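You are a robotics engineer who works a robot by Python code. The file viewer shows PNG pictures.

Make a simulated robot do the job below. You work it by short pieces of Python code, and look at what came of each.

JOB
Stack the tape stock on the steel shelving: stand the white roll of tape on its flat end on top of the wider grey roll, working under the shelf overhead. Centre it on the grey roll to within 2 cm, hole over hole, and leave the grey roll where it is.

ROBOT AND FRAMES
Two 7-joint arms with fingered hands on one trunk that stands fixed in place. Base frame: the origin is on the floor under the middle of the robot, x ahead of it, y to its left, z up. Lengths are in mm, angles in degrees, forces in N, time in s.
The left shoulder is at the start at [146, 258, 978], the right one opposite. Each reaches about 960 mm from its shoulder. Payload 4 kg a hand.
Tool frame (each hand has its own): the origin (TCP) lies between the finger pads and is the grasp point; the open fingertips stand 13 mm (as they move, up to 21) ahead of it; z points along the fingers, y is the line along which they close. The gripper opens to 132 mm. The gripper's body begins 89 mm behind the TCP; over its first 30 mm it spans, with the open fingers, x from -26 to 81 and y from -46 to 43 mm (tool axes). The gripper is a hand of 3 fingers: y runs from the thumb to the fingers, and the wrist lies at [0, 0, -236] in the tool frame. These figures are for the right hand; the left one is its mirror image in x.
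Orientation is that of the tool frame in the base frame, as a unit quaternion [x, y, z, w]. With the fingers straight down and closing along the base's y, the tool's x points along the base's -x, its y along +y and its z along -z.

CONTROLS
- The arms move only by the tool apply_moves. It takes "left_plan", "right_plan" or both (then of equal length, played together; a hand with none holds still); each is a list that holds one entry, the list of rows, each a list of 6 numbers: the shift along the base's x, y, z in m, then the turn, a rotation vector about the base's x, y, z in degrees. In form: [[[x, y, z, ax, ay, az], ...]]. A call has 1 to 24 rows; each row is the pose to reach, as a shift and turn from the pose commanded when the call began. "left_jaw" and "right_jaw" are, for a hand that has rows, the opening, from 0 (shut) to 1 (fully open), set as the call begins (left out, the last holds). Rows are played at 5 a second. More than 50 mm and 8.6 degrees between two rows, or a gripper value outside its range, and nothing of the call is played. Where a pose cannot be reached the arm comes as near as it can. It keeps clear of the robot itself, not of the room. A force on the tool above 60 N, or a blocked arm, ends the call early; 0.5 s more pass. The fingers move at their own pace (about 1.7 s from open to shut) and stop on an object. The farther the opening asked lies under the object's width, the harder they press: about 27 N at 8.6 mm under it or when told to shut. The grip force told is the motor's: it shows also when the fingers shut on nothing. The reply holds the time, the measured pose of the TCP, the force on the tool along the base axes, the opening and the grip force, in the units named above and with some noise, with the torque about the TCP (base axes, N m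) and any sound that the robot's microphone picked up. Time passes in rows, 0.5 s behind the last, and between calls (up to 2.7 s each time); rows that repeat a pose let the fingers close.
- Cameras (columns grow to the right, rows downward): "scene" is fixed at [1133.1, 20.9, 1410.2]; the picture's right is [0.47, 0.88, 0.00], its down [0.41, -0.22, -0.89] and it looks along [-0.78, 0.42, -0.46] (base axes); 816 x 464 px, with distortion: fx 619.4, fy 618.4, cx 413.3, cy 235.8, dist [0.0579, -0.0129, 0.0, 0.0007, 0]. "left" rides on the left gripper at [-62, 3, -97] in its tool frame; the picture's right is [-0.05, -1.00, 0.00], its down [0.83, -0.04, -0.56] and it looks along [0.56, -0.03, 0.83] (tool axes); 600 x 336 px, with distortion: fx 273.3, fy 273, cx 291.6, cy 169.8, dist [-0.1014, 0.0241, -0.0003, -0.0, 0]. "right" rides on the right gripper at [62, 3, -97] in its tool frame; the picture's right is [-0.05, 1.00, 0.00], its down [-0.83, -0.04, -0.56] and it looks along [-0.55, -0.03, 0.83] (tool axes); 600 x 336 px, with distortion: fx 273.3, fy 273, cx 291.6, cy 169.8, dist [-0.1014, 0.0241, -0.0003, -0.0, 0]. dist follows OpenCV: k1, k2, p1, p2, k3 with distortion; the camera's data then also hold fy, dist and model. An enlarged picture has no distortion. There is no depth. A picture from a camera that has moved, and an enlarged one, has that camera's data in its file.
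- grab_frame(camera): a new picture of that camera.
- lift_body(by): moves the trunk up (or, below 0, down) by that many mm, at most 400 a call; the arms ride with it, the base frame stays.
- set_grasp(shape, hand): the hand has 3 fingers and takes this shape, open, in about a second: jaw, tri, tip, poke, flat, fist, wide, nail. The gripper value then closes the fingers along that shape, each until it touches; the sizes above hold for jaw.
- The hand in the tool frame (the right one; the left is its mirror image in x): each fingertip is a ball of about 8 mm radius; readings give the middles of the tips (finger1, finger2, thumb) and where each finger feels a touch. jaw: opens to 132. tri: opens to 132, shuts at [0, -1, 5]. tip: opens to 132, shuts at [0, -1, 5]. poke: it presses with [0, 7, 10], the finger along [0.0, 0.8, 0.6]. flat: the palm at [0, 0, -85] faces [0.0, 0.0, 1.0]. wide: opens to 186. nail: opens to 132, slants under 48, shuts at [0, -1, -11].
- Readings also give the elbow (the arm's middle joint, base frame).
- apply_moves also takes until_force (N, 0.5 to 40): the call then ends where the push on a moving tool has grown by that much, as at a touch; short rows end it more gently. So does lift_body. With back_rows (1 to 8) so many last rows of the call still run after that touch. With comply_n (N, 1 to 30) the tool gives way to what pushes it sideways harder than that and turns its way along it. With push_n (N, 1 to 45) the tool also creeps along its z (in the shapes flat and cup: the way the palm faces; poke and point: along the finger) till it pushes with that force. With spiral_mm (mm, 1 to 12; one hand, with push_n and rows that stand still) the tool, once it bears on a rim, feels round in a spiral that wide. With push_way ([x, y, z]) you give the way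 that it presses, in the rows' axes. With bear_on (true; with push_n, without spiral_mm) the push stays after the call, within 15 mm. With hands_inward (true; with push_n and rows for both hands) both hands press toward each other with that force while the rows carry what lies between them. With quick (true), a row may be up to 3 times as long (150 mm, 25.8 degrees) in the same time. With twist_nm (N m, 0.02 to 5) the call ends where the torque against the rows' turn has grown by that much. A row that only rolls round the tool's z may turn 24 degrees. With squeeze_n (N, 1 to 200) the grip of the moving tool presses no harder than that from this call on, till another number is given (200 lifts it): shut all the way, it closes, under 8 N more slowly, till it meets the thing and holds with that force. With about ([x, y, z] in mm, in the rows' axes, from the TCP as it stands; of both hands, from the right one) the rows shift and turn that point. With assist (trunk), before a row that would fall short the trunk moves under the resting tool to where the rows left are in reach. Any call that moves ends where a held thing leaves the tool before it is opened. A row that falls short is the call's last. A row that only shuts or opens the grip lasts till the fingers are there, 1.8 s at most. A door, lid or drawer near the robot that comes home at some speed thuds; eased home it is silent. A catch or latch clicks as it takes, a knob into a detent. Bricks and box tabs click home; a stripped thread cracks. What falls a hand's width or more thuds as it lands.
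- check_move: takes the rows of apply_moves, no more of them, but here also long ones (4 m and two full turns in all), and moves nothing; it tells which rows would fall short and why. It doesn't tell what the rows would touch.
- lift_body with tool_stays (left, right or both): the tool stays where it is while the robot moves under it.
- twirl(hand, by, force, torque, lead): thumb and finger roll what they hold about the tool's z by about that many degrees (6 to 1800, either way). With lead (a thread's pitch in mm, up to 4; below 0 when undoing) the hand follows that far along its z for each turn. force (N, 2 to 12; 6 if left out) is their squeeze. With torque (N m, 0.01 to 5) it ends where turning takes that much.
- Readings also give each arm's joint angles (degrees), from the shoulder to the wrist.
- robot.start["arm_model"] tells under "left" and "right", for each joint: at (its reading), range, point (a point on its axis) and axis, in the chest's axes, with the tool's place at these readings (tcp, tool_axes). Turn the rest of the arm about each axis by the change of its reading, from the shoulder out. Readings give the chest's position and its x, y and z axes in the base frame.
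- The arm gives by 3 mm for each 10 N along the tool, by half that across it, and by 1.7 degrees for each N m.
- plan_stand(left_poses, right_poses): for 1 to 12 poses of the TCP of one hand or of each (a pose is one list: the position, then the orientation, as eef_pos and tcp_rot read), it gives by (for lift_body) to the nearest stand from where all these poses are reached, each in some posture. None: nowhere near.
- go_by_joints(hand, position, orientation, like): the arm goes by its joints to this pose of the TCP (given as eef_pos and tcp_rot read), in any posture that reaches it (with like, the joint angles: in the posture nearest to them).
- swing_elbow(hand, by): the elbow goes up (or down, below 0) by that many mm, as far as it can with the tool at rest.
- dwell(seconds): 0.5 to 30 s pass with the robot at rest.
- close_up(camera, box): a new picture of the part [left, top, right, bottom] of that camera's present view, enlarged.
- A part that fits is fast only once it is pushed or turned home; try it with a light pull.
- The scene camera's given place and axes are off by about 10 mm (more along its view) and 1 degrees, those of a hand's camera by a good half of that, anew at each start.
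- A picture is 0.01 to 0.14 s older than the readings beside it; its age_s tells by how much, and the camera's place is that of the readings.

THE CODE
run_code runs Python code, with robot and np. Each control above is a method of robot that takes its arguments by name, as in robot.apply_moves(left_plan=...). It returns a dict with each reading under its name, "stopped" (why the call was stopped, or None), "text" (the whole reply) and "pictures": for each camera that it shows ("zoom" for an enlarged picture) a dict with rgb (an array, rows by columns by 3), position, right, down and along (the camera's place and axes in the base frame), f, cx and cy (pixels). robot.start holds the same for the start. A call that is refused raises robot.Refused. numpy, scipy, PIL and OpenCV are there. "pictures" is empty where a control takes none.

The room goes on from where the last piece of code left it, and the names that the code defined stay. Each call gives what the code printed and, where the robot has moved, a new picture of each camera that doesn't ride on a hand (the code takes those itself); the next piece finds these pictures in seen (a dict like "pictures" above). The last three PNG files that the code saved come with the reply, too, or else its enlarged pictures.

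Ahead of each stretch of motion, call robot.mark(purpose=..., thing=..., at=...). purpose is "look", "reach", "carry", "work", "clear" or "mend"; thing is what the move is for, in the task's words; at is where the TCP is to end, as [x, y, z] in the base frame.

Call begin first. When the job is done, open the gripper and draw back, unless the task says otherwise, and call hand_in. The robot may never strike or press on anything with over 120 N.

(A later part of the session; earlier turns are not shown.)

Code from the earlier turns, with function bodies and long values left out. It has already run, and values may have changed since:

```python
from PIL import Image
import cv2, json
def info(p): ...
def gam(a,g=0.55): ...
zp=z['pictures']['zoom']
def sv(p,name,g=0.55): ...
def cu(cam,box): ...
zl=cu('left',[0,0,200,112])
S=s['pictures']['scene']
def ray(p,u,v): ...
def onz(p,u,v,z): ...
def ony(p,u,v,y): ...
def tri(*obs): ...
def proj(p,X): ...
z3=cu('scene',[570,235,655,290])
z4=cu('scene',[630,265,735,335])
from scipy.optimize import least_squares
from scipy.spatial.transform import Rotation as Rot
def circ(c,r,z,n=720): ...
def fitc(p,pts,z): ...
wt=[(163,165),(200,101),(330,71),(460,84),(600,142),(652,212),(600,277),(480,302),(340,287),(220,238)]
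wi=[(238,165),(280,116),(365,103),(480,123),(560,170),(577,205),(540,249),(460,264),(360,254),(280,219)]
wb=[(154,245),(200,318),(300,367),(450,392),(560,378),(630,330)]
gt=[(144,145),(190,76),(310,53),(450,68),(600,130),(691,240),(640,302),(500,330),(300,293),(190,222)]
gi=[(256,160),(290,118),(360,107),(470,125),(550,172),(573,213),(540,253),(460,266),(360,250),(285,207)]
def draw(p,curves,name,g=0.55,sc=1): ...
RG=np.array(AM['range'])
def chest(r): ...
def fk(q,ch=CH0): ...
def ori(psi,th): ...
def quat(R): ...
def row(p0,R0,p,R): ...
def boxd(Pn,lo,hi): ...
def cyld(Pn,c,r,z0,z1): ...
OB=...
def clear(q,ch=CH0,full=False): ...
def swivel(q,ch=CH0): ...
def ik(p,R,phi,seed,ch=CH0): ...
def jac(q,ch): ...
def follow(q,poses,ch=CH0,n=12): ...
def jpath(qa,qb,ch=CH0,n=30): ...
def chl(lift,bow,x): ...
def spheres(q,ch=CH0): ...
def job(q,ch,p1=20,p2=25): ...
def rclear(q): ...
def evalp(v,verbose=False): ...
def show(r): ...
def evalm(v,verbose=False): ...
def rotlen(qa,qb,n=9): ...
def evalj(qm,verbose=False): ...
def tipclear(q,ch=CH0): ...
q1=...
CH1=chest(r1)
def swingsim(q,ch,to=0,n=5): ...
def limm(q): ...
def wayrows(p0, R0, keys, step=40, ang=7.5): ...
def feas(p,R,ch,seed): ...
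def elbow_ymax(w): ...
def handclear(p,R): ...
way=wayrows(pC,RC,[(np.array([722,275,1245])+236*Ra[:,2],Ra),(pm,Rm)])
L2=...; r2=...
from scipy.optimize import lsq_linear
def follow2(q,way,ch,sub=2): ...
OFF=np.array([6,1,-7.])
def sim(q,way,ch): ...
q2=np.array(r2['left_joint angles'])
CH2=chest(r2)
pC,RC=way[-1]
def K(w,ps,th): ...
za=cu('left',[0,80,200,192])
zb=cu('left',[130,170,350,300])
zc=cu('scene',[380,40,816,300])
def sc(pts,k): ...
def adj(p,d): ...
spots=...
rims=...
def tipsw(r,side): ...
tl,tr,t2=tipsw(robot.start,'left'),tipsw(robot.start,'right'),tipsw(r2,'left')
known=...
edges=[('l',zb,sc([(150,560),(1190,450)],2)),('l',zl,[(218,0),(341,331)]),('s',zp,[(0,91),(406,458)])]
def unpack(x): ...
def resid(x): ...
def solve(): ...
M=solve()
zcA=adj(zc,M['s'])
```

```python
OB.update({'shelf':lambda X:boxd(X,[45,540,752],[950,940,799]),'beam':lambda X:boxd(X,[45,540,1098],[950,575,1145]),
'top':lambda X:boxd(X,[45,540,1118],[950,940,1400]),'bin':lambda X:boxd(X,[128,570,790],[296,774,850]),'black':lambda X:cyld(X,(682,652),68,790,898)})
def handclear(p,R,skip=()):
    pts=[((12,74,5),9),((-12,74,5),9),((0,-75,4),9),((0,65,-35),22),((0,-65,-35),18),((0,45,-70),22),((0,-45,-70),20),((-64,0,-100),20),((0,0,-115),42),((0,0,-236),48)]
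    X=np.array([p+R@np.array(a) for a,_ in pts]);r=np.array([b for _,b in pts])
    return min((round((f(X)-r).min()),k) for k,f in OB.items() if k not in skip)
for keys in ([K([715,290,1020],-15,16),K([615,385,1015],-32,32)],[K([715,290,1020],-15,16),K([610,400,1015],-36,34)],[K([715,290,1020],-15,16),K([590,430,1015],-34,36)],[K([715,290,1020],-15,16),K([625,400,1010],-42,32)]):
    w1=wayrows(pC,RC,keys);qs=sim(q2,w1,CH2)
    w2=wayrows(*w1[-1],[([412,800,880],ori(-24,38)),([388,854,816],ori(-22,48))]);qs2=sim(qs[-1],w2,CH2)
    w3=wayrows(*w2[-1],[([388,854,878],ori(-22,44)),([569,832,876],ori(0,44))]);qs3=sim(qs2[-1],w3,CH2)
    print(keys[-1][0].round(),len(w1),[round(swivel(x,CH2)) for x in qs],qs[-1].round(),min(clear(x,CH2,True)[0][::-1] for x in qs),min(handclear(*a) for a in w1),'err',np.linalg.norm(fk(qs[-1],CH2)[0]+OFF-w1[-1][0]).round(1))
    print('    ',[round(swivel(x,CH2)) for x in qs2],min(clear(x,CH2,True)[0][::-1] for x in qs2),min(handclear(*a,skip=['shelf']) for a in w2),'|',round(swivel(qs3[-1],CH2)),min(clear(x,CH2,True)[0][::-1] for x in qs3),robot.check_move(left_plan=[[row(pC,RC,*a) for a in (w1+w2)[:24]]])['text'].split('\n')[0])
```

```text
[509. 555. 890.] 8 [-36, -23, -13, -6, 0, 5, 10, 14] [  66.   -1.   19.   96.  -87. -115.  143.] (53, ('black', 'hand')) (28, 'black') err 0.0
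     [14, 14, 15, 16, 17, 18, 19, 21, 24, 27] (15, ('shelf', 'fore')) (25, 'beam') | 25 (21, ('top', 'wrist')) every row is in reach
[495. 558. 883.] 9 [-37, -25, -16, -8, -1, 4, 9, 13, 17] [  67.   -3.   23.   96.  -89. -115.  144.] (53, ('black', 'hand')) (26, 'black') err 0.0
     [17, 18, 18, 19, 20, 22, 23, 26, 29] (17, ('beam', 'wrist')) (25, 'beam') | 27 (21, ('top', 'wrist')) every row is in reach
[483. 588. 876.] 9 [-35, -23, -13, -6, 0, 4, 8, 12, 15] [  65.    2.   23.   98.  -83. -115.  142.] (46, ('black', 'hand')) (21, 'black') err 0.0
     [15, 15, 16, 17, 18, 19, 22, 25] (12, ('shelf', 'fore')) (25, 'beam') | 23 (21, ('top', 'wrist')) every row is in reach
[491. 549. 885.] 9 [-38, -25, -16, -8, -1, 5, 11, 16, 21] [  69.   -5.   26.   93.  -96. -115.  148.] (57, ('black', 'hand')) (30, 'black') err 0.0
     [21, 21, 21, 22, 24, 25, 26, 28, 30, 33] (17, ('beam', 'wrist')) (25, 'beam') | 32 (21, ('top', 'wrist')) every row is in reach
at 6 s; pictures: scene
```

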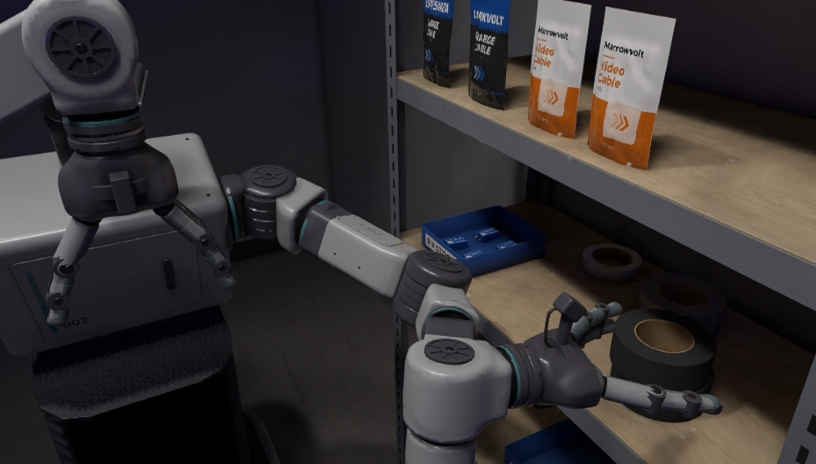

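```python
w1=wayrows(pC,RC,[K([715,278,1022],-15,16),K([618,395,1010],-42,32)])
print(min(handclear(*a) for a in w1),len(w1))
robot.mark(purpose='reach',thing='white roll of tape',at=w1[-1][0].tolist())
r3=robot.apply_moves(left_plan=[[row(pC,RC,*a) for a in w1]]);show(r3);pC,RC=w1[-1];print(pC)
print([l for l in r3['text'].split('\n') if not l.startswith(('left_','right_'))])
L3=robot.grab_frame(camera='left')['pictures']['left']
Image.fromarray(gam(L3['rgb'],0.6)).resize((1500,840),Image.LANCZOS).save('a.png')
```

```text
(42, 'black') 9
stopped None t 8.6
  left_eef_pos [485.9, 542.7, 887.4]
  left_tcp_rot [0.799, -0.357, -0.443, -0.196]
  left_contact_force [-0.3, -0.6, -0.4]
  left_moment [-0.01, -0.03, -0.01]
  left_grip_width 132.0
  left_grip_force 0.0
  left_fingertips [[-11.7, 74.3, 4.8], [12.2, 73.8, 4.6], [-0.1, -74.4, 4.2]]
  left_joint angles [70.6, -10.7, 30.1, 94.5, -101.1, -110.6, 147.9]
  left_elbow [408.2, 212.5, 764.0]
  chest position [117.1, 0.7, 993.0]
  swivel 27 [(('black', 'hand'), 75), (('beam', 'hand'), 86), (('shelf', 'hand'), 93)] fk [480.2 541.5 891. ]
[484.1 543.7 884.9]
['time: 8.6', "left joints allow a turn about the tool's z of: [210.0, -20.0]", 'trunk travel left (down, up): [-50.0, 411.0]', 'chest position: [117.1, 0.7, 993.0]', 'chest axes: [[0.9063, -0.0005, -0.4226], [0.0001, 1.0, -0.0009], [0.4226, 0.0008, 0.9063]]', 'stops so far: 1']
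at 9 s; pictures: scene, a.png
```

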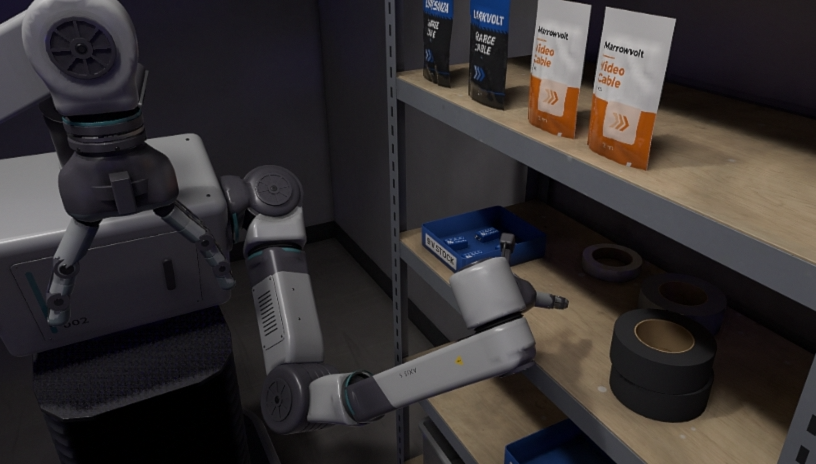

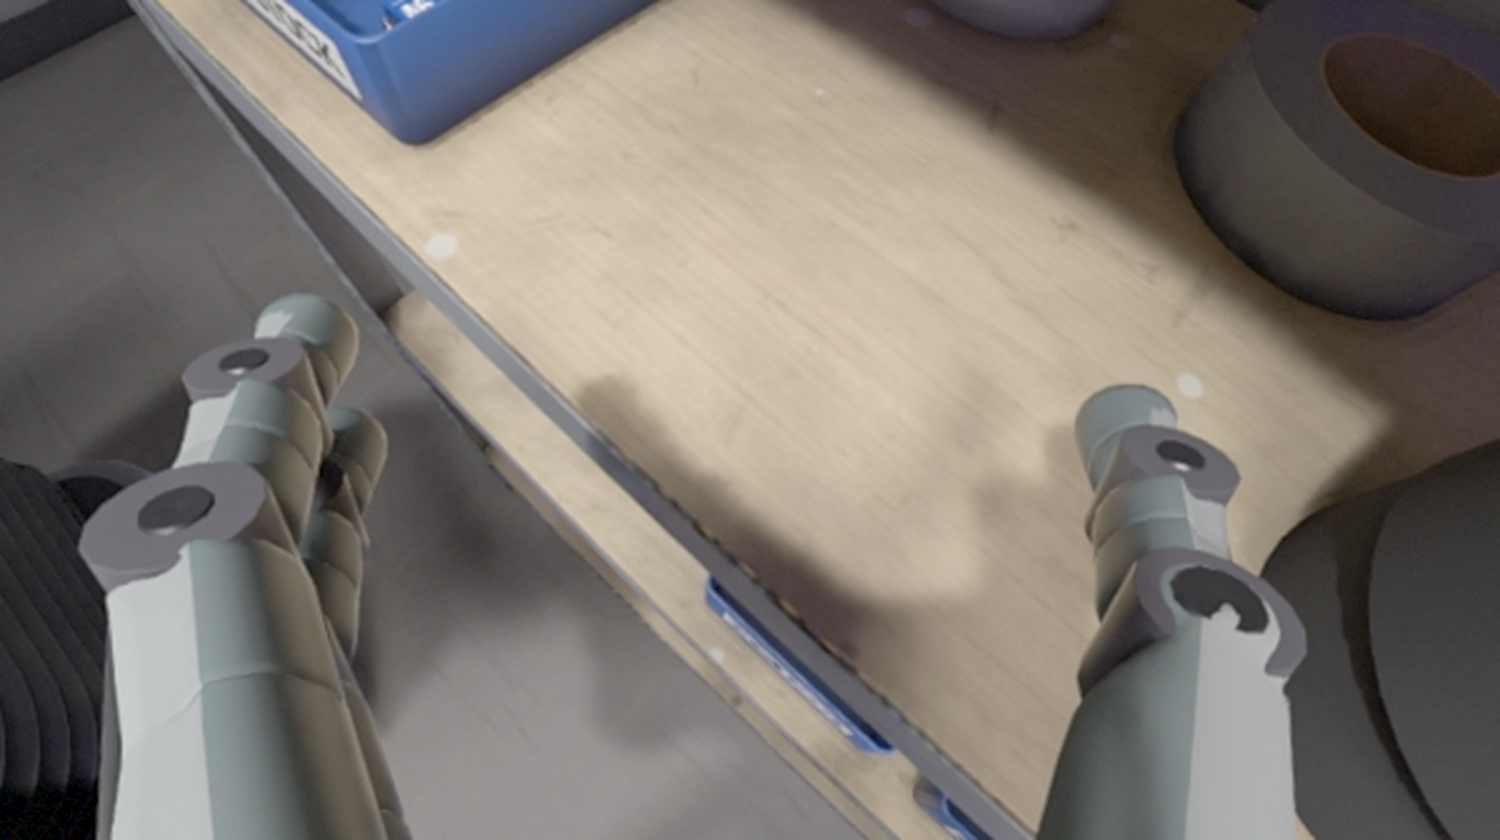

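```python
def s25(u,v): return ((u+.5)/2.5-.5,(v+.5)/2.5-.5)
spots['D'].append(('l',L3,*s25(919,17)));spots['E'].append(('l',L3,*s25(1121,41)))
spots['H']=[('l',zl,49,289),('l',L3,*s25(1190,386))];spots['I']=[('s',zp,117,183),('l',L3,*s25(441,246))]
rims+=[('l',L3,'gb',sc([(1174,150),(1200,222),(1290,294),(1380,320)],2.5)),('l',L3,'gi',sc([(1323,65),(1370,34),(1460,62),(1360,142),(1470,178)],2.5)),('l',L3,'wb',sc([(960,20),(1030,40),(1090,26)],2.5))]
M=solve()
q3=np.array(r3['left_joint angles']);CH3=chest(r3)
HOV=np.array([M['W'][0]+5,M['W'][1]-12,862.])
w2=wayrows(pC,RC,[([438,715,876],ori(-30,34)),(HOV,ori(-22,45))]);qs=sim(q3,w2,CH3)
for a,x in zip(w2,qs): print(a[0].round(),(a[0]-236*a[1][:,2]).round(),round(swivel(x,CH3)),clear(x,CH3,True)[:2],handclear(*a))
rows=[row(pC,RC,*a) for a in w2];print(robot.check_move(left_plan=[rows])['text'])
```

```text
{'s': [2.1, -2.0, -12.5, 0.3, -0.1, 0.4], 'l': [-1.0, -4.0, -5.4, -0.6, 0.4, 0.4], 'h': 796.5, 'W': [387.2, 857.1], 'rw': 55.5, 'tw': 23.7, 'G': [568.5, 834.2], 'rg': 66.0, 'tg': 48.8, 'ri': 38.4, 'ye': 543.2, 'sl': -0.0, 'sp': [[646.2, 591.6], [761.0, 643.4], [764.0, 619.9], [381.0, 788.5], [457.3, 852.5], [611.8, 931.7], [648.1, 889.5], [567.6, 699.7], [336.4, 552.4]]}
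sd [1.76 2.18 2.58 0.44 0.43 1.38 2.5  0.48 0.95 0.3  1.8 ] rms 0.5287454005911844 3.4640344586036633
[475. 582. 883.] [ 601.  427. 1009.] 27 [(('black', 'hand'), 68), (('beam', 'hand'), 80)] (62, 'black')
[465. 620. 882.] [ 583.  460. 1008.] 27 [(('beam', 'wrist'), 68), (('black', 'hand'), 69)] (61, 'shelf')
[455. 657. 880.] [ 565.  492. 1008.] 27 [(('beam', 'wrist'), 48), (('top', 'wrist'), 65)] (54, 'beam')
[445. 693. 878.] [ 547.  525. 1008.] 28 [(('beam', 'wrist'), 36), (('top', 'wrist'), 55)] (43, 'beam')
[434. 728. 875.] [ 529.  558. 1008.] 29 [(('beam', 'wrist'), 34), (('top', 'wrist'), 54)] (42, 'beam')
[423. 760. 872.] [ 511.  591. 1011.] 30 [(('beam', 'wrist'), 33), (('top', 'wrist'), 52)] (41, 'beam')
[413. 791. 869.] [ 492.  624. 1015.] 32 [(('beam', 'wrist'), 41), (('top', 'wrist'), 47)] (43, 'bin')
[403. 819. 865.] [ 474.  657. 1022.] 35 [(('top', 'wrist'), 41), (('bin', 'hand'), 49)] (33, 'bin')
[392. 845. 862.] [ 455.  690. 1029.] 38 [(('top', 'wrist'), 34), (('bin', 'hand'), 43)] (40, 'bin')
every row is in reach
left fingertips at the last pose, as now bent (base frame): [[318.0, 828.0, 868.0], [324.0, 812.0, 851.0], [460.0, 875.0, 860.0]]
at 9 s; pictures: scene
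```

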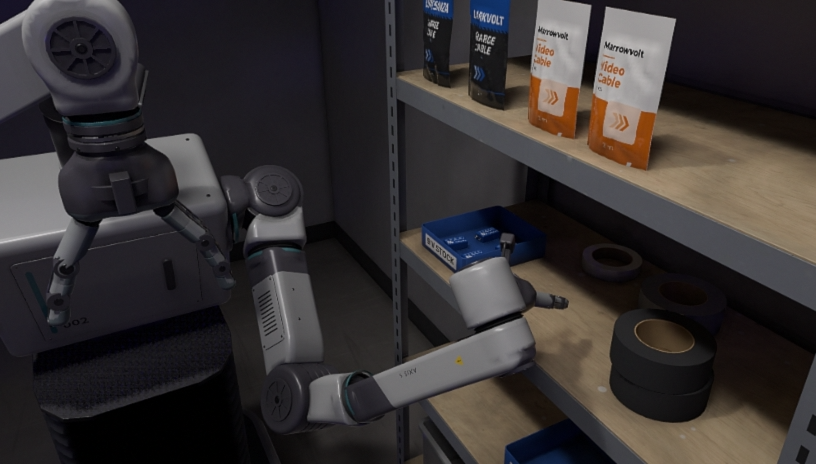

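```python
robot.mark(purpose='reach',thing='white roll of tape',at=HOV.tolist())
r4=robot.apply_moves(left_plan=[rows]);show(r4);pC,RC=w2[-1];print(pC)
print([l for l in r4['text'].split('\n') if not l.startswith(('left_','right_'))])
L4=robot.grab_frame(camera='left')['pictures']['left']
Image.fromarray(gam(L4['rgb'],0.6)).resize((1500,840),Image.LANCZOS).save('a.png')
z5=cu('scene',[480,130,760,340]);Image.fromarray(gam(z5['rgb'],0.5)).resize((1632,918),Image.LANCZOS).save('b.png')
```

```text
stopped None t 10.9
  left_eef_pos [392.3, 841.4, 862.1]
  left_tcp_rot [0.766, -0.517, -0.318, -0.212]
  left_contact_force [-0.4, -0.1, 0.2]
  left_moment [-0.02, 0.0, 0.0]
  left_grip_width 132.0
  left_grip_force 0.0
  left_fingertips [[-11.7, 74.3, 4.8], [12.2, 73.8, 4.6], [-0.1, -74.4, 4.2]]
  left_joint angles [79.5, 18.1, 53.4, 86.0, -67.3, -87.6, 118.3]
  left_elbow [416.4, 390.1, 811.8]
  chest position [116.1, 1.0, 992.5]
  swivel 37 [(('top', 'wrist'), 36), (('bin', 'hand'), 41), (('shelf', 'fore'), 57)] fk [387.1 840.6 866.3]
[392.2 845.1 862. ]
['time: 10.9', "left joints allow a turn about the tool's z of: [320.0, -50.0]", 'trunk travel left (down, up): [-50.0, 411.0]', 'chest position: [116.1, 1.0, 992.5]', 'chest axes: [[0.9066, -0.001, -0.422], [0.0001, 1.0, -0.0022], [0.422, 0.002, 0.9066]]', 'stops so far: 1']
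at 11 s; pictures: scene, a.png, b.png
```

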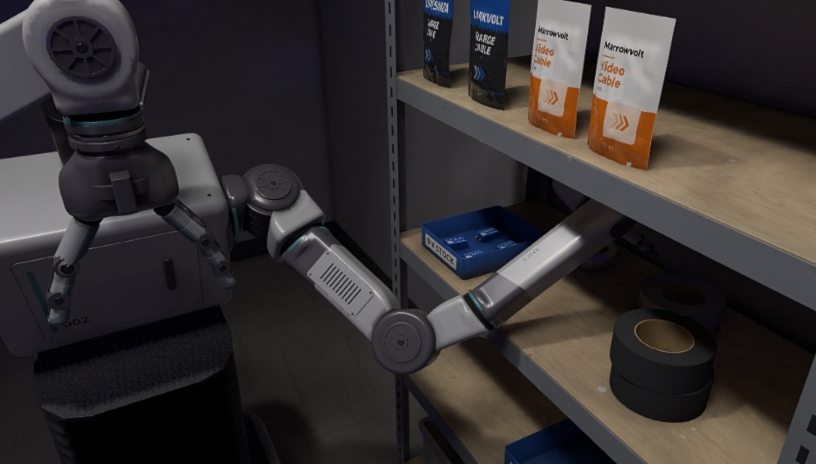

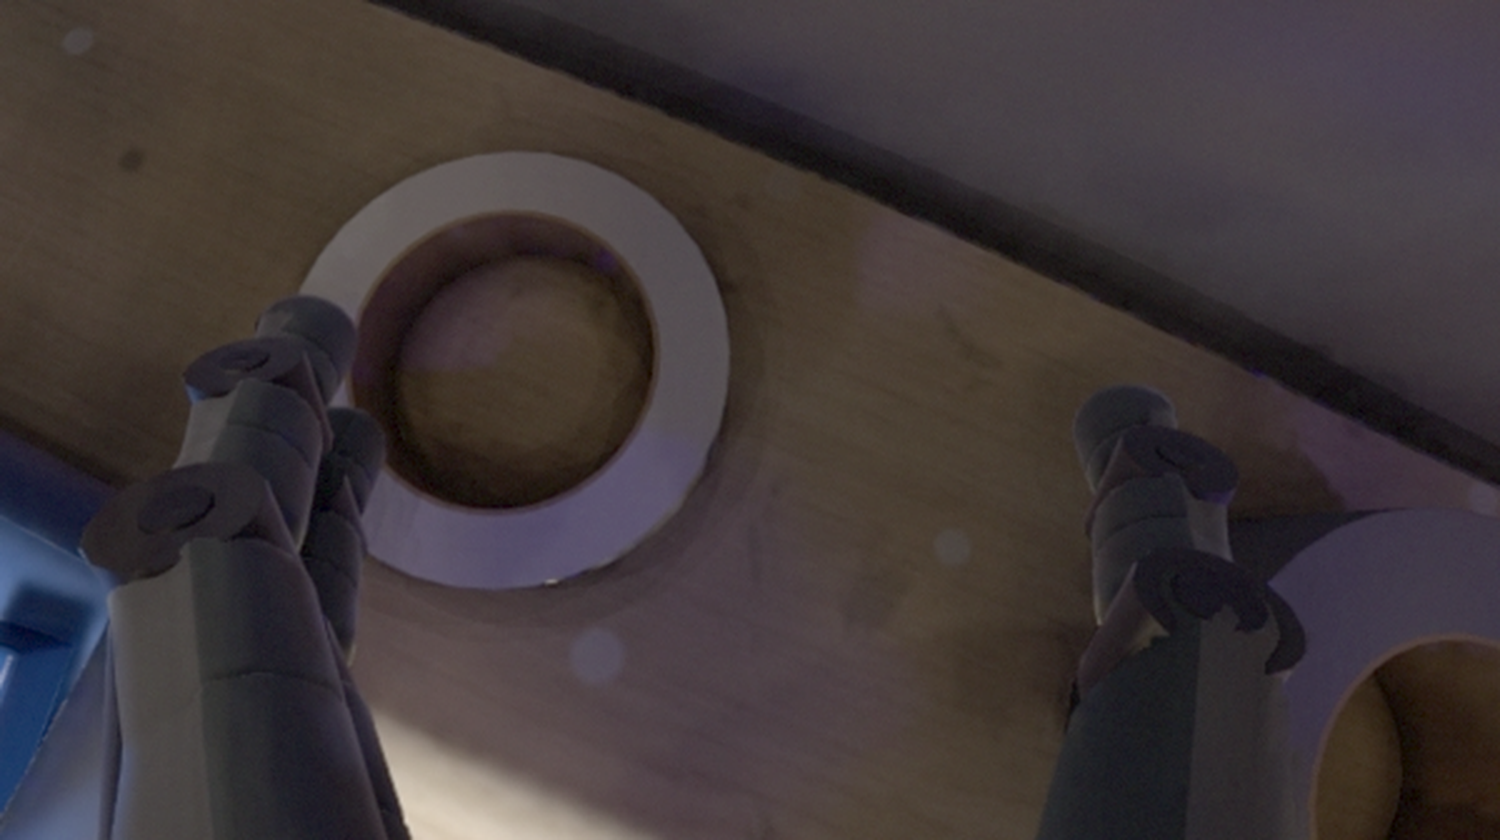

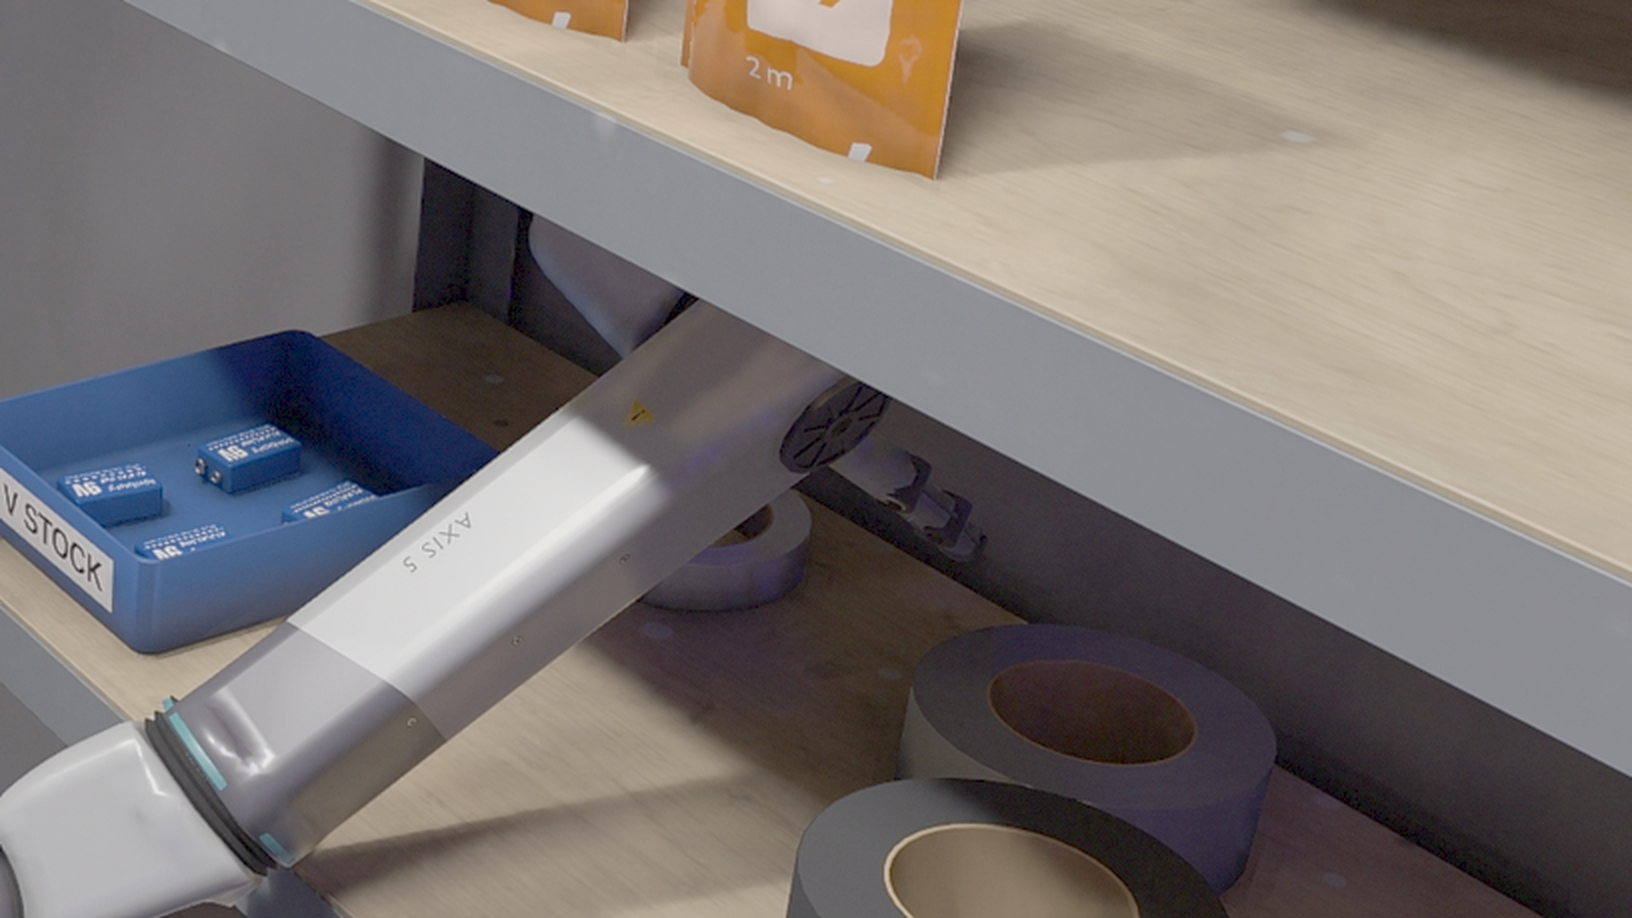

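```python
spots['D'].append(('l',L4,*s25(597,656)));spots['E'].append(('l',L4,*s25(952,547)));spots['F'].append(('l',L4,*s25(1484,498)))
spots['J']=[('s',zc,318.8,311.3),('l',L4,*s25(78,41))];spots['K']=[('s',zc,322.5,329),('l',L4,*s25(131,160))]
rims+=[('l',L4,'gi',sc([(1312,800),(1330,715),(1385,655),(1450,637),(1497,643)],2.5)),('l',L4,'gt',sc([(1272,582),(1340,528),(1420,510),(1490,514)],2.5))]
M=solve()
A4=adj(L4,M['l'])
wt4=sc([(303,288),(370,203),(450,163),(525,152),(620,176),(700,255),(729,350),(705,465),(620,556),(500,588),(400,572)],2.5)
wi4=sc([(352,350),(400,255),(510,210),(600,238),(659,350),(620,455),(500,514),(420,492)],2.5)
print(fitc(A4,wt4,M['h']+M['tw']),fitc(A4,wi4,M['h']+M['tw']))
print('scene',fitc(adj(z5,M['s']),sc([(665,605),(720,612),(770,602),(806,575)],2),M['h']))
L4b=robot.grab_frame(camera='left')['pictures']['left']
print('diff',np.abs(cv2.GaussianBlur(L4b['rgb'].astype(float),(7,7),0)-cv2.GaussianBlur(L4['rgb'].astype(float),(7,7),0)).max(),L4['age_s'],L4b['age_s'])
Image.fromarray(gam(L4b['rgb'],0.6)).resize((1500,840),Image.LANCZOS).save('a.png')
print(r4['text'])
```

```text
{'s': [0.2, -1.8, -11.0, 0.3, -0.0, 0.5], 'l': [-0.7, -2.5, -6.6, -0.4, 0.5, 0.5], 'h': 799.3, 'W': [390.5, 853.8], 'rw': 55.3, 'tw': 23.6, 'G': [570.3, 831.5], 'rg': 66.0, 'tg': 47.9, 'ri': 38.2, 'ye': 541.1, 'sl': -0.002, 'sp': [[647.5, 588.9], [761.7, 640.1], [764.6, 616.7], [384.4, 785.6], [459.9, 848.9], [614.7, 929.4], [650.0, 885.4], [568.9, 696.6], [339.5, 551.6], [146.7, 885.2], [189.3, 856.0]]}
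sd [0.74 0.84 0.89 0.39 0.42 0.59 0.7  0.35 0.39 0.26 1.31] rms 0.5744483608061787 3.797446829662514
(array([335.4, 843.6,  55.2]), np.float64(0.5988344816798872)) (array([335.4, 844.3,  37.9]), np.float64(0.44615994237368284))
scene (array([337.6, 846.8,  52.6]), np.float64(1.0423063307454399))
diff 2.095703125 0.048 0.048
time: 10.9
left_eef_pos: [392.3, 841.4, 862.1]
left_tcp_rot: [0.766, -0.517, -0.318, -0.212]
left_contact_force: [-0.4, -0.1, 0.2]
left_moment: [-0.02, 0.0, 0.0]
left_grip_width: 132.0
left_grip_force: 0.0
left_shape: jaw
left_fingertips: [[-11.7, 74.3, 4.8], [12.2, 73.8, 4.6], [-0.1, -74.4, 4.2]]
left_joint angles: [79.5, 18.1, 53.4, 86.0, -67.3, -87.6, 118.3]
left_elbow: [416.4, 390.1, 811.8]
right_eef_pos: [564.4, 29.9, 1093.1]
right_tcp_rot: [0.001, 1.0, -0.001, -0.001]
right_contact_force: [-0.1, 0.8, -0.3]
right_moment: [0.02, -0.01, 0.05]
right_grip_width: 132.1
right_grip_force: 0.0
right_shape: jaw
right_fingertips: [[12.2, 74.0, 5.4], [-12.2, 73.9, 5.3], [0.4, -74.5, 4.2]]
right_joint angles: [145.5, 10.6, -71.1, 82.8, 120.0, -115.3, -5.8]
right_elbow: [431.9, -289.9, 1158.7]
left joints allow a turn about the tool's z of: [320.0, -50.0]
trunk travel left (down, up): [-50.0, 411.0]
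chest position: [116.1, 1.0, 992.5]
chest axes: [[0.9066, -0.001, -0.422], [0.0001, 1.0, -0.0022], [0.422, 0.002, 0.9066]]
stops so far: 1
at 11 s; pictures: a.png
```

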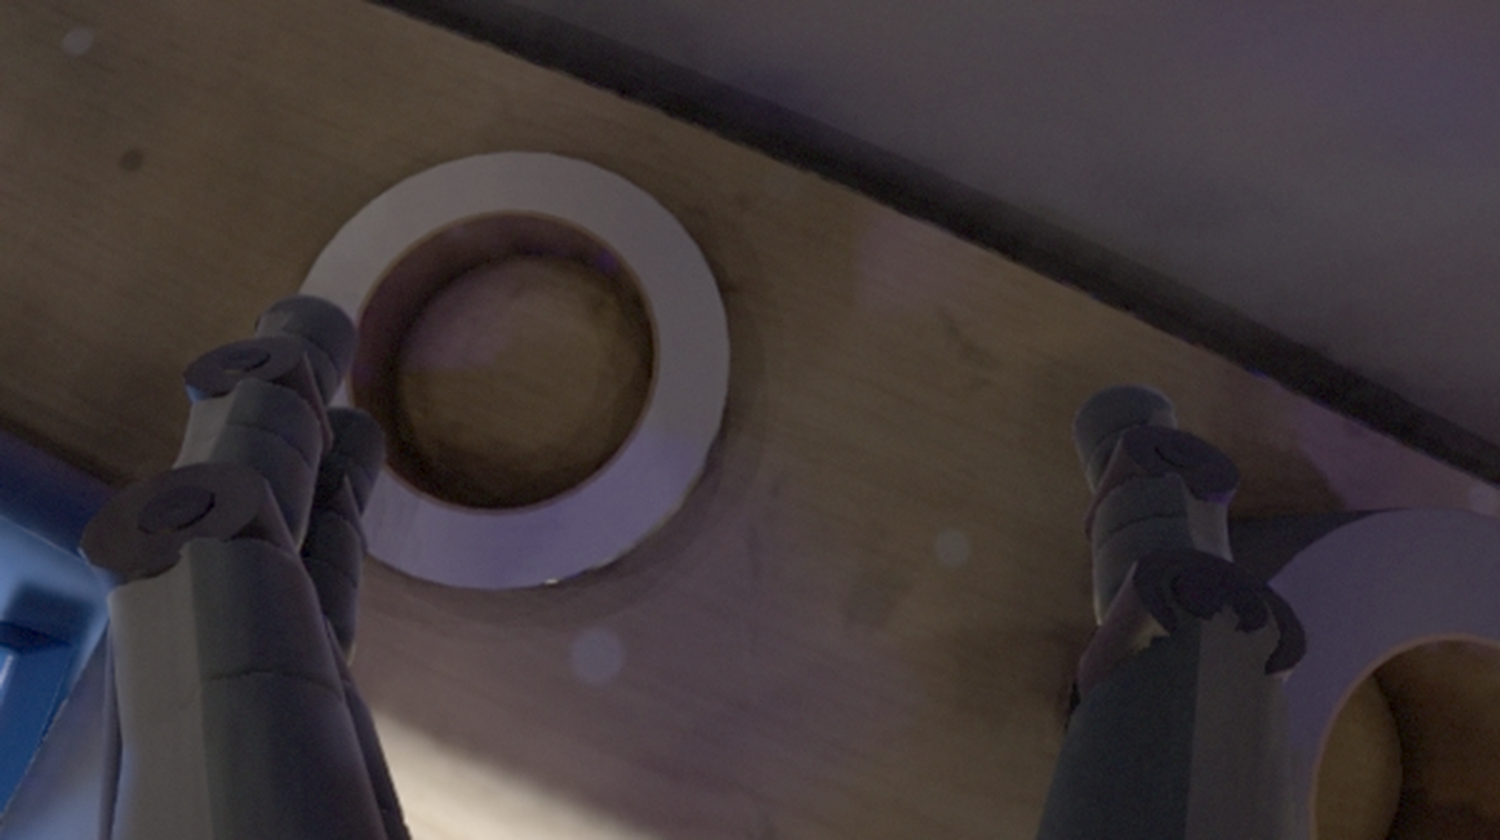

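```python
H=M['h'];Wc=np.array([335.4,844.0]);Gc=M['G'].copy()
zcA=adj(zc,M['s']);z5A=adj(z5,M['s'])
def top_of(p,b,t):
    B=onz(p,*b,H);o,d=ray(p,*t);k=((B[:2]-o[:2])@d[:2])/(d[:2]@d[:2]);return B,o+k*d
print(top_of(zcA,*sc([(641,765),(648,688)],2)),top_of(z5A,*sc([(148,653),(148,562)],2)),top_of(adj(L3,M['l']),*sc([(415,143),(365,40)],2.5)))
A4=adj(L4,M['l']);print('rim in hand view',[onz(A4,*s25(u,v),H+48) for u,v in [(0,515),(80,556),(108,600),(0,830)]],'base',[onz(A4,*s25(u,v),H) for u,v in [(0,425),(100,490)]])
OB['bin']=lambda X:boxd(X,[128,570,790],[298,772,850])
def fingers(p,R,w=132):
    y=w/2+8;pts=[]
    for sx,sy in ((12,1),(-12,1),(0,-1)):
        key=np.array([(y,5),(y-2,-15),(y-9+(66-w/2)*0.2,-40),(35,-92)])
        for a,b in zip(key,key[1:]):
            for t in (0,.33,.66): yy,zz=a+(b-a)*t;pts.append((sx,sy*yy,zz,9 if zz>-8 else 15))
    pts+=[(0,0,-112,30),(0,22,-105,28),(0,-22,-105,28)]
    P_=np.array(pts);return p+P_[:,:3]@R.T,P_[:,3]
q4=np.array(r4['left_joint angles']);CH4=chest(r4)
for ps in (-22,-10,0,8,16):
  for th in (48,54):
    R=ori(ps,th);g=np.r_[Wc,H+20]-5*R[:,2]*[1,1,0]
    w=wayrows(pC,RC,[(g+[3,-3,32],ori(ps*0.9-2,th-2)),(g,R)]);qs=sim(q4,w,CH4);X,rr=fingers(g,R)
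    w3=wayrows(g,R,[(g+[10,0,62],ori(ps,th-1)),(np.r_[Gc,H+20+48+10],ori(max(ps,0),th-1))]);qs3=sim(qs[-1],w3,CH4)
    print(ps,th,'bin',round((OB['bin'](X)-rr).min()),'sw',round(swivel(qs[-1],CH4)),[c for c in clear(qs[-1],CH4,True) if c[0][1]!='hand'],'| carry',min(clear(x,CH4,True)[0][::-1] for x in qs3[1:]),'wrist z',round((w3[-1][0]-236*w3[-1][1][:,2])[2]))
```

```text
(array([295.2, 768.7, 799.3]), array([294.9, 768.3, 849. ])) (array([291.2, 579.4, 799.3]), array([290.5, 578.2, 844.8])) (array([289.9, 574.9, 799.3]), array([289.6, 574.2, 845.7]))
rim in hand view [array([263.6, 767.4, 847.3]), array([284.1, 767.7, 847.3]), array([294.3, 762.9, 847.3]), array([297.6, 717. , 847.3])] base [array([200.6, 769.8, 799.3]), array([238.9, 766.8, 799.3])]
-22 48 bin -7 sw 39 [(('shelf', 'fore'), 36), (('top', 'wrist'), 69)] | carry (10, ('top', 'wrist')) wrist z 1050
-22 54 bin -2 sw 42 [(('shelf', 'fore'), 45), (('top', 'wrist'), 54)] | carry (-6, ('top', 'wrist')) wrist z 1066
-10 48 bin -2 sw 41 [(('shelf', 'fore'), 39), (('bin', 'fore'), 55)] | carry (10, ('top', 'wrist')) wrist z 1050
-10 54 bin 4 sw 44 [(('shelf', 'fore'), 45), (('top', 'wrist'), 54)] | carry (-5, ('top', 'wrist')) wrist z 1066
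0 48 bin 4 sw 43 [(('shelf', 'fore'), 39), (('bin', 'fore'), 43)] | carry (7, ('top', 'wrist')) wrist z 1050
0 54 bin 12 sw 46 [(('shelf', 'fore'), 45), (('top', 'wrist'), 50)] | carry (-9, ('top', 'wrist')) wrist z 1066
8 48 bin 9 sw 44 [(('bin', 'fore'), 35), (('shelf', 'fore'), 38)] | carry (0, ('top', 'wrist')) wrist z 1050
8 54 bin 17 sw 47 [(('top', 'wrist'), 44), (('shelf', 'fore'), 45)] | carry (-15, ('top', 'wrist')) wrist z 1066
16 48 bin 15 sw 46 [(('bin', 'fore'), 28), (('shelf', 'fore'), 35)] | carry (-7, ('top', 'wrist')) wrist z 1050
16 54 bin 23 sw 48 [(('top', 'wrist'), 37), (('bin', 'fore'), 38)] | carry (-21, ('top', 'wrist')) wrist z 1066
at 11 s; pictures: none, as the robot has not moved
```

```python
print(L4['position'],L4b['position'])
TH=48;RGp=ori(14,TH);fw=RGp[:,2]*[1,1,0];fw/=np.linalg.norm(fw)
GP=np.r_[Wc,H+21.5]-3*fw
w=wayrows(pC,RC,[(GP+[8,0,38],ori(8,47)),(GP+[0,0,20],RGp)],step=25,ang=7)+[(GP+[0,0,8],RGp),(GP,RGp)]
qs=sim(q4,w,CH4)
def ringd(X): 
    rr=np.hypot(*(X[:,:2]-Wc).T);a=np.maximum(np.maximum(rr-55.3,38-rr),0);return np.hypot(a,np.maximum(X[:,2]-H-23.6,0))
for a,x in zip(w,qs):
    X,rr=fingers(*a,w=126);print(a[0].round(),'bin',round((OB['bin'](X)-rr).min()),'roll',round((ringd(X)-rr).min()),round(swivel(x,CH4)),[c for c in clear(x,CH4,True) if c[0][1]!='hand'][:2])
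rows=[row(pC,RC,*a) for a in w];print(robot.check_move(left_plan=[rows])['text'])
```

```text
[399.7 819.8 974.9] [399.7 819.8 974.9]
[381. 846. 863.] bin 30 roll 20 38 [(('top', 'wrist'), 34), (('shelf', 'fore'), 56)]
[372. 847. 863.] bin 30 roll 19 39 [(('top', 'wrist'), 33), (('shelf', 'fore'), 56)]
[363. 847. 862.] bin 31 roll 18 41 [(('top', 'wrist'), 33), (('shelf', 'fore'), 56)]
[355. 846. 861.] bin 33 roll 17 42 [(('top', 'wrist'), 32), (('shelf', 'fore'), 55)]
[348. 843. 860.] bin 35 roll 16 43 [(('top', 'wrist'), 26), (('top', 'fore'), 53)]
[341. 841. 857.] bin 36 roll 16 45 [(('top', 'wrist'), 21), (('top', 'fore'), 49)]
[335. 841. 841.] bin 29 roll 8 46 [(('top', 'wrist'), 31), (('bin', 'fore'), 42)]
[335. 841. 829.] bin 20 roll 2 46 [(('bin', 'fore'), 36), (('shelf', 'fore'), 41)]
[335. 841. 821.] bin 14 roll 0 46 [(('bin', 'fore'), 31), (('shelf', 'fore'), 38)]
every row is in reach
left fingertips at the last pose, as now bent (base frame): [[265.0, 870.0, 826.0], [260.0, 853.0, 810.0], [407.0, 825.0, 818.0]]
at 11 s; pictures: scene
```

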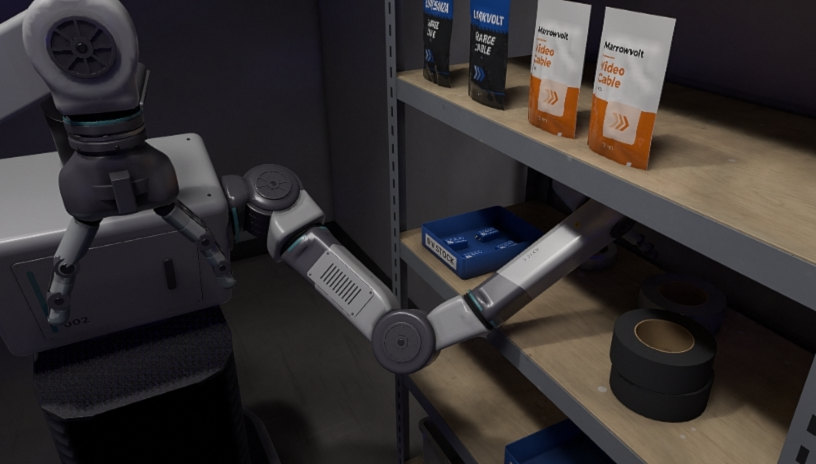

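```python
w=[(p+[0,2.5,0],R) for p,R in w]
robot.mark(purpose='reach',thing='white roll of tape',at=GP.tolist())
r5=robot.apply_moves(left_plan=[[row(pC,RC,*a) for a in w]]);show(r5);pC,RC=w[-1];print(pC,GP)
print([l for l in r5['text'].split('\n') if not l.startswith(('left_','right_'))])
print(tipsw(r5,'left'))
L5=robot.grab_frame(camera='left')['pictures']['left']
draw(adj(L5,M['l']),[circ(Wc,55.3,H+23.6),circ(Wc,38,H+23.6)],'a.png',0.6,2.5)
```

```text
stopped None t 13.0
  left_eef_pos [333.4, 842.2, 820.1]
  left_tcp_rot [-0.574, 0.736, 0.222, 0.282]
  left_contact_force [-0.1, 0.0, -0.1]
  left_moment [0.0, -0.02, -0.02]
  left_grip_width 132.0
  left_grip_force 0.1
  left_fingertips [[-11.7, 74.3, 4.8], [12.2, 73.8, 4.6], [-0.1, -74.4, 4.2]]
  left_joint angles [76.9, 18.2, 66.8, 106.1, -38.2, -90.4, 68.4]
  left_elbow [401.8, 387.8, 796.6]
  chest position [116.1, 0.8, 992.5]
  swivel 46 [(('bin', 'hand'), 19), (('bin', 'fore'), 28), (('shelf', 'fore'), 37)] fk [327.7 840.1 824.5]
[334.7 843.6 820.8] [334.7 841.1 820.8]
['time: 13.0', "left joints allow a turn about the tool's z of: [330.0, -130.0]", 'trunk travel left (down, up): [-50.0, 411.0]', 'chest position: [116.1, 0.8, 992.5]', 'chest axes: [[0.9066, -0.0008, -0.4219], [0.0, 1.0, -0.002], [0.4219, 0.0019, 0.9066]]', 'stops so far: 1']
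[[264.2 871.8 824.6]
 [260.3 854.3 808.7]
 [406.3 827.  816.8]]
at 13 s; pictures: scene, a.png
```

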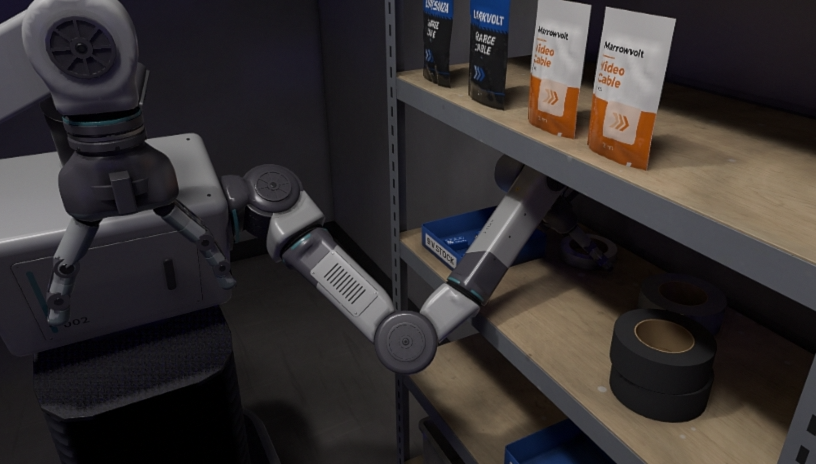

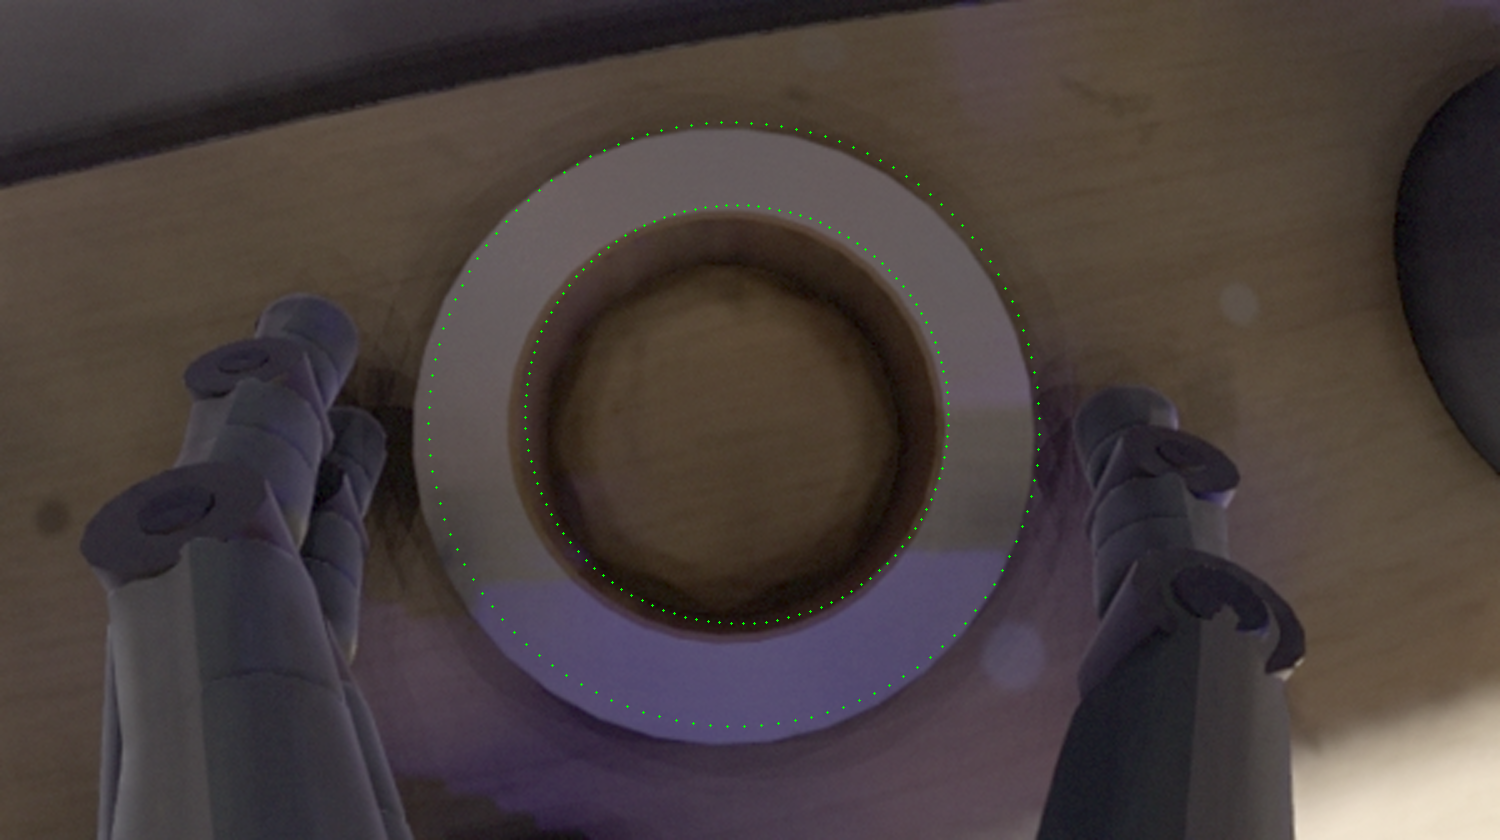

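```python
r6=robot.apply_moves(left_plan=[[[0,0,0,0,0,0]]],left_jaw=0.0,squeeze_n=16);show(r6)
print([l for l in r6['text'].split('\n') if not l.startswith(('right_'))][6:])
print(tipsw(r6,'left'))
L6=robot.grab_frame(camera='left')['pictures']['left']
draw(adj(L6,M['l']),[circ(Wc,55.3,H+23.6),circ(Wc,38,H+23.6)],'a.png',0.6,2.5)
```

```text
stopped None t 15.1
  left_eef_pos [333.6, 842.1, 820.6]
  left_tcp_rot [-0.574, 0.736, 0.223, 0.281]
  left_contact_force [0.3, -0.2, 0.5]
  left_moment [0.03, 0.03, -0.04]
  left_grip_width 101.0
  left_grip_force 16.0
  left_fingertips [[-12.2, 55.4, 6.1], [11.4, 58.4, 6.4], [0.0, -59.9, 5.1]]
  left_joint angles [76.8, 18.2, 66.7, 106.1, -38.2, -90.4, 68.4]
  left_elbow [401.8, 387.8, 796.6]
  chest position [116.0, 0.7, 992.5]
  swivel 46 [(('bin', 'hand'), 19), (('bin', 'fore'), 29), (('shelf', 'fore'), 37)] fk [327.9 840.  824.9]
['left_grip_width: 101.0', 'left_grip_force: 16.0', 'left_shape: jaw', 'left_fingertips: [[-12.2, 55.4, 6.1], [11.4, 58.4, 6.4], [0.0, -59.9, 5.1]]', 'left_touch: [[-8.8, 52.6, 8.7], [12.3, 53.2, 5.3], [-0.3, -54.5, 5.6]]', 'left_joint angles: [76.8, 18.2, 66.7, 106.1, -38.2, -90.4, 68.4]', 'left_elbow: [401.8, 387.8, 796.6]', "left joints allow a turn about the tool's z of: [330.0, -130.0]", 'trunk travel left (down, up): [-50.0, 411.0]', 'chest position: [116.0, 0.7, 992.5]', 'chest axes: [[0.9067, -0.0009, -0.4218], [0.0001, 1.0, -0.0019], [0.4218, 0.0017, 0.9067]]', 'stops so far: 1']
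[[283.  868.2 824.6]
 [275.9 852.2 808.5]
 [392.5 831.  816.5]]
at 15 s; pictures: scene, a.png
```

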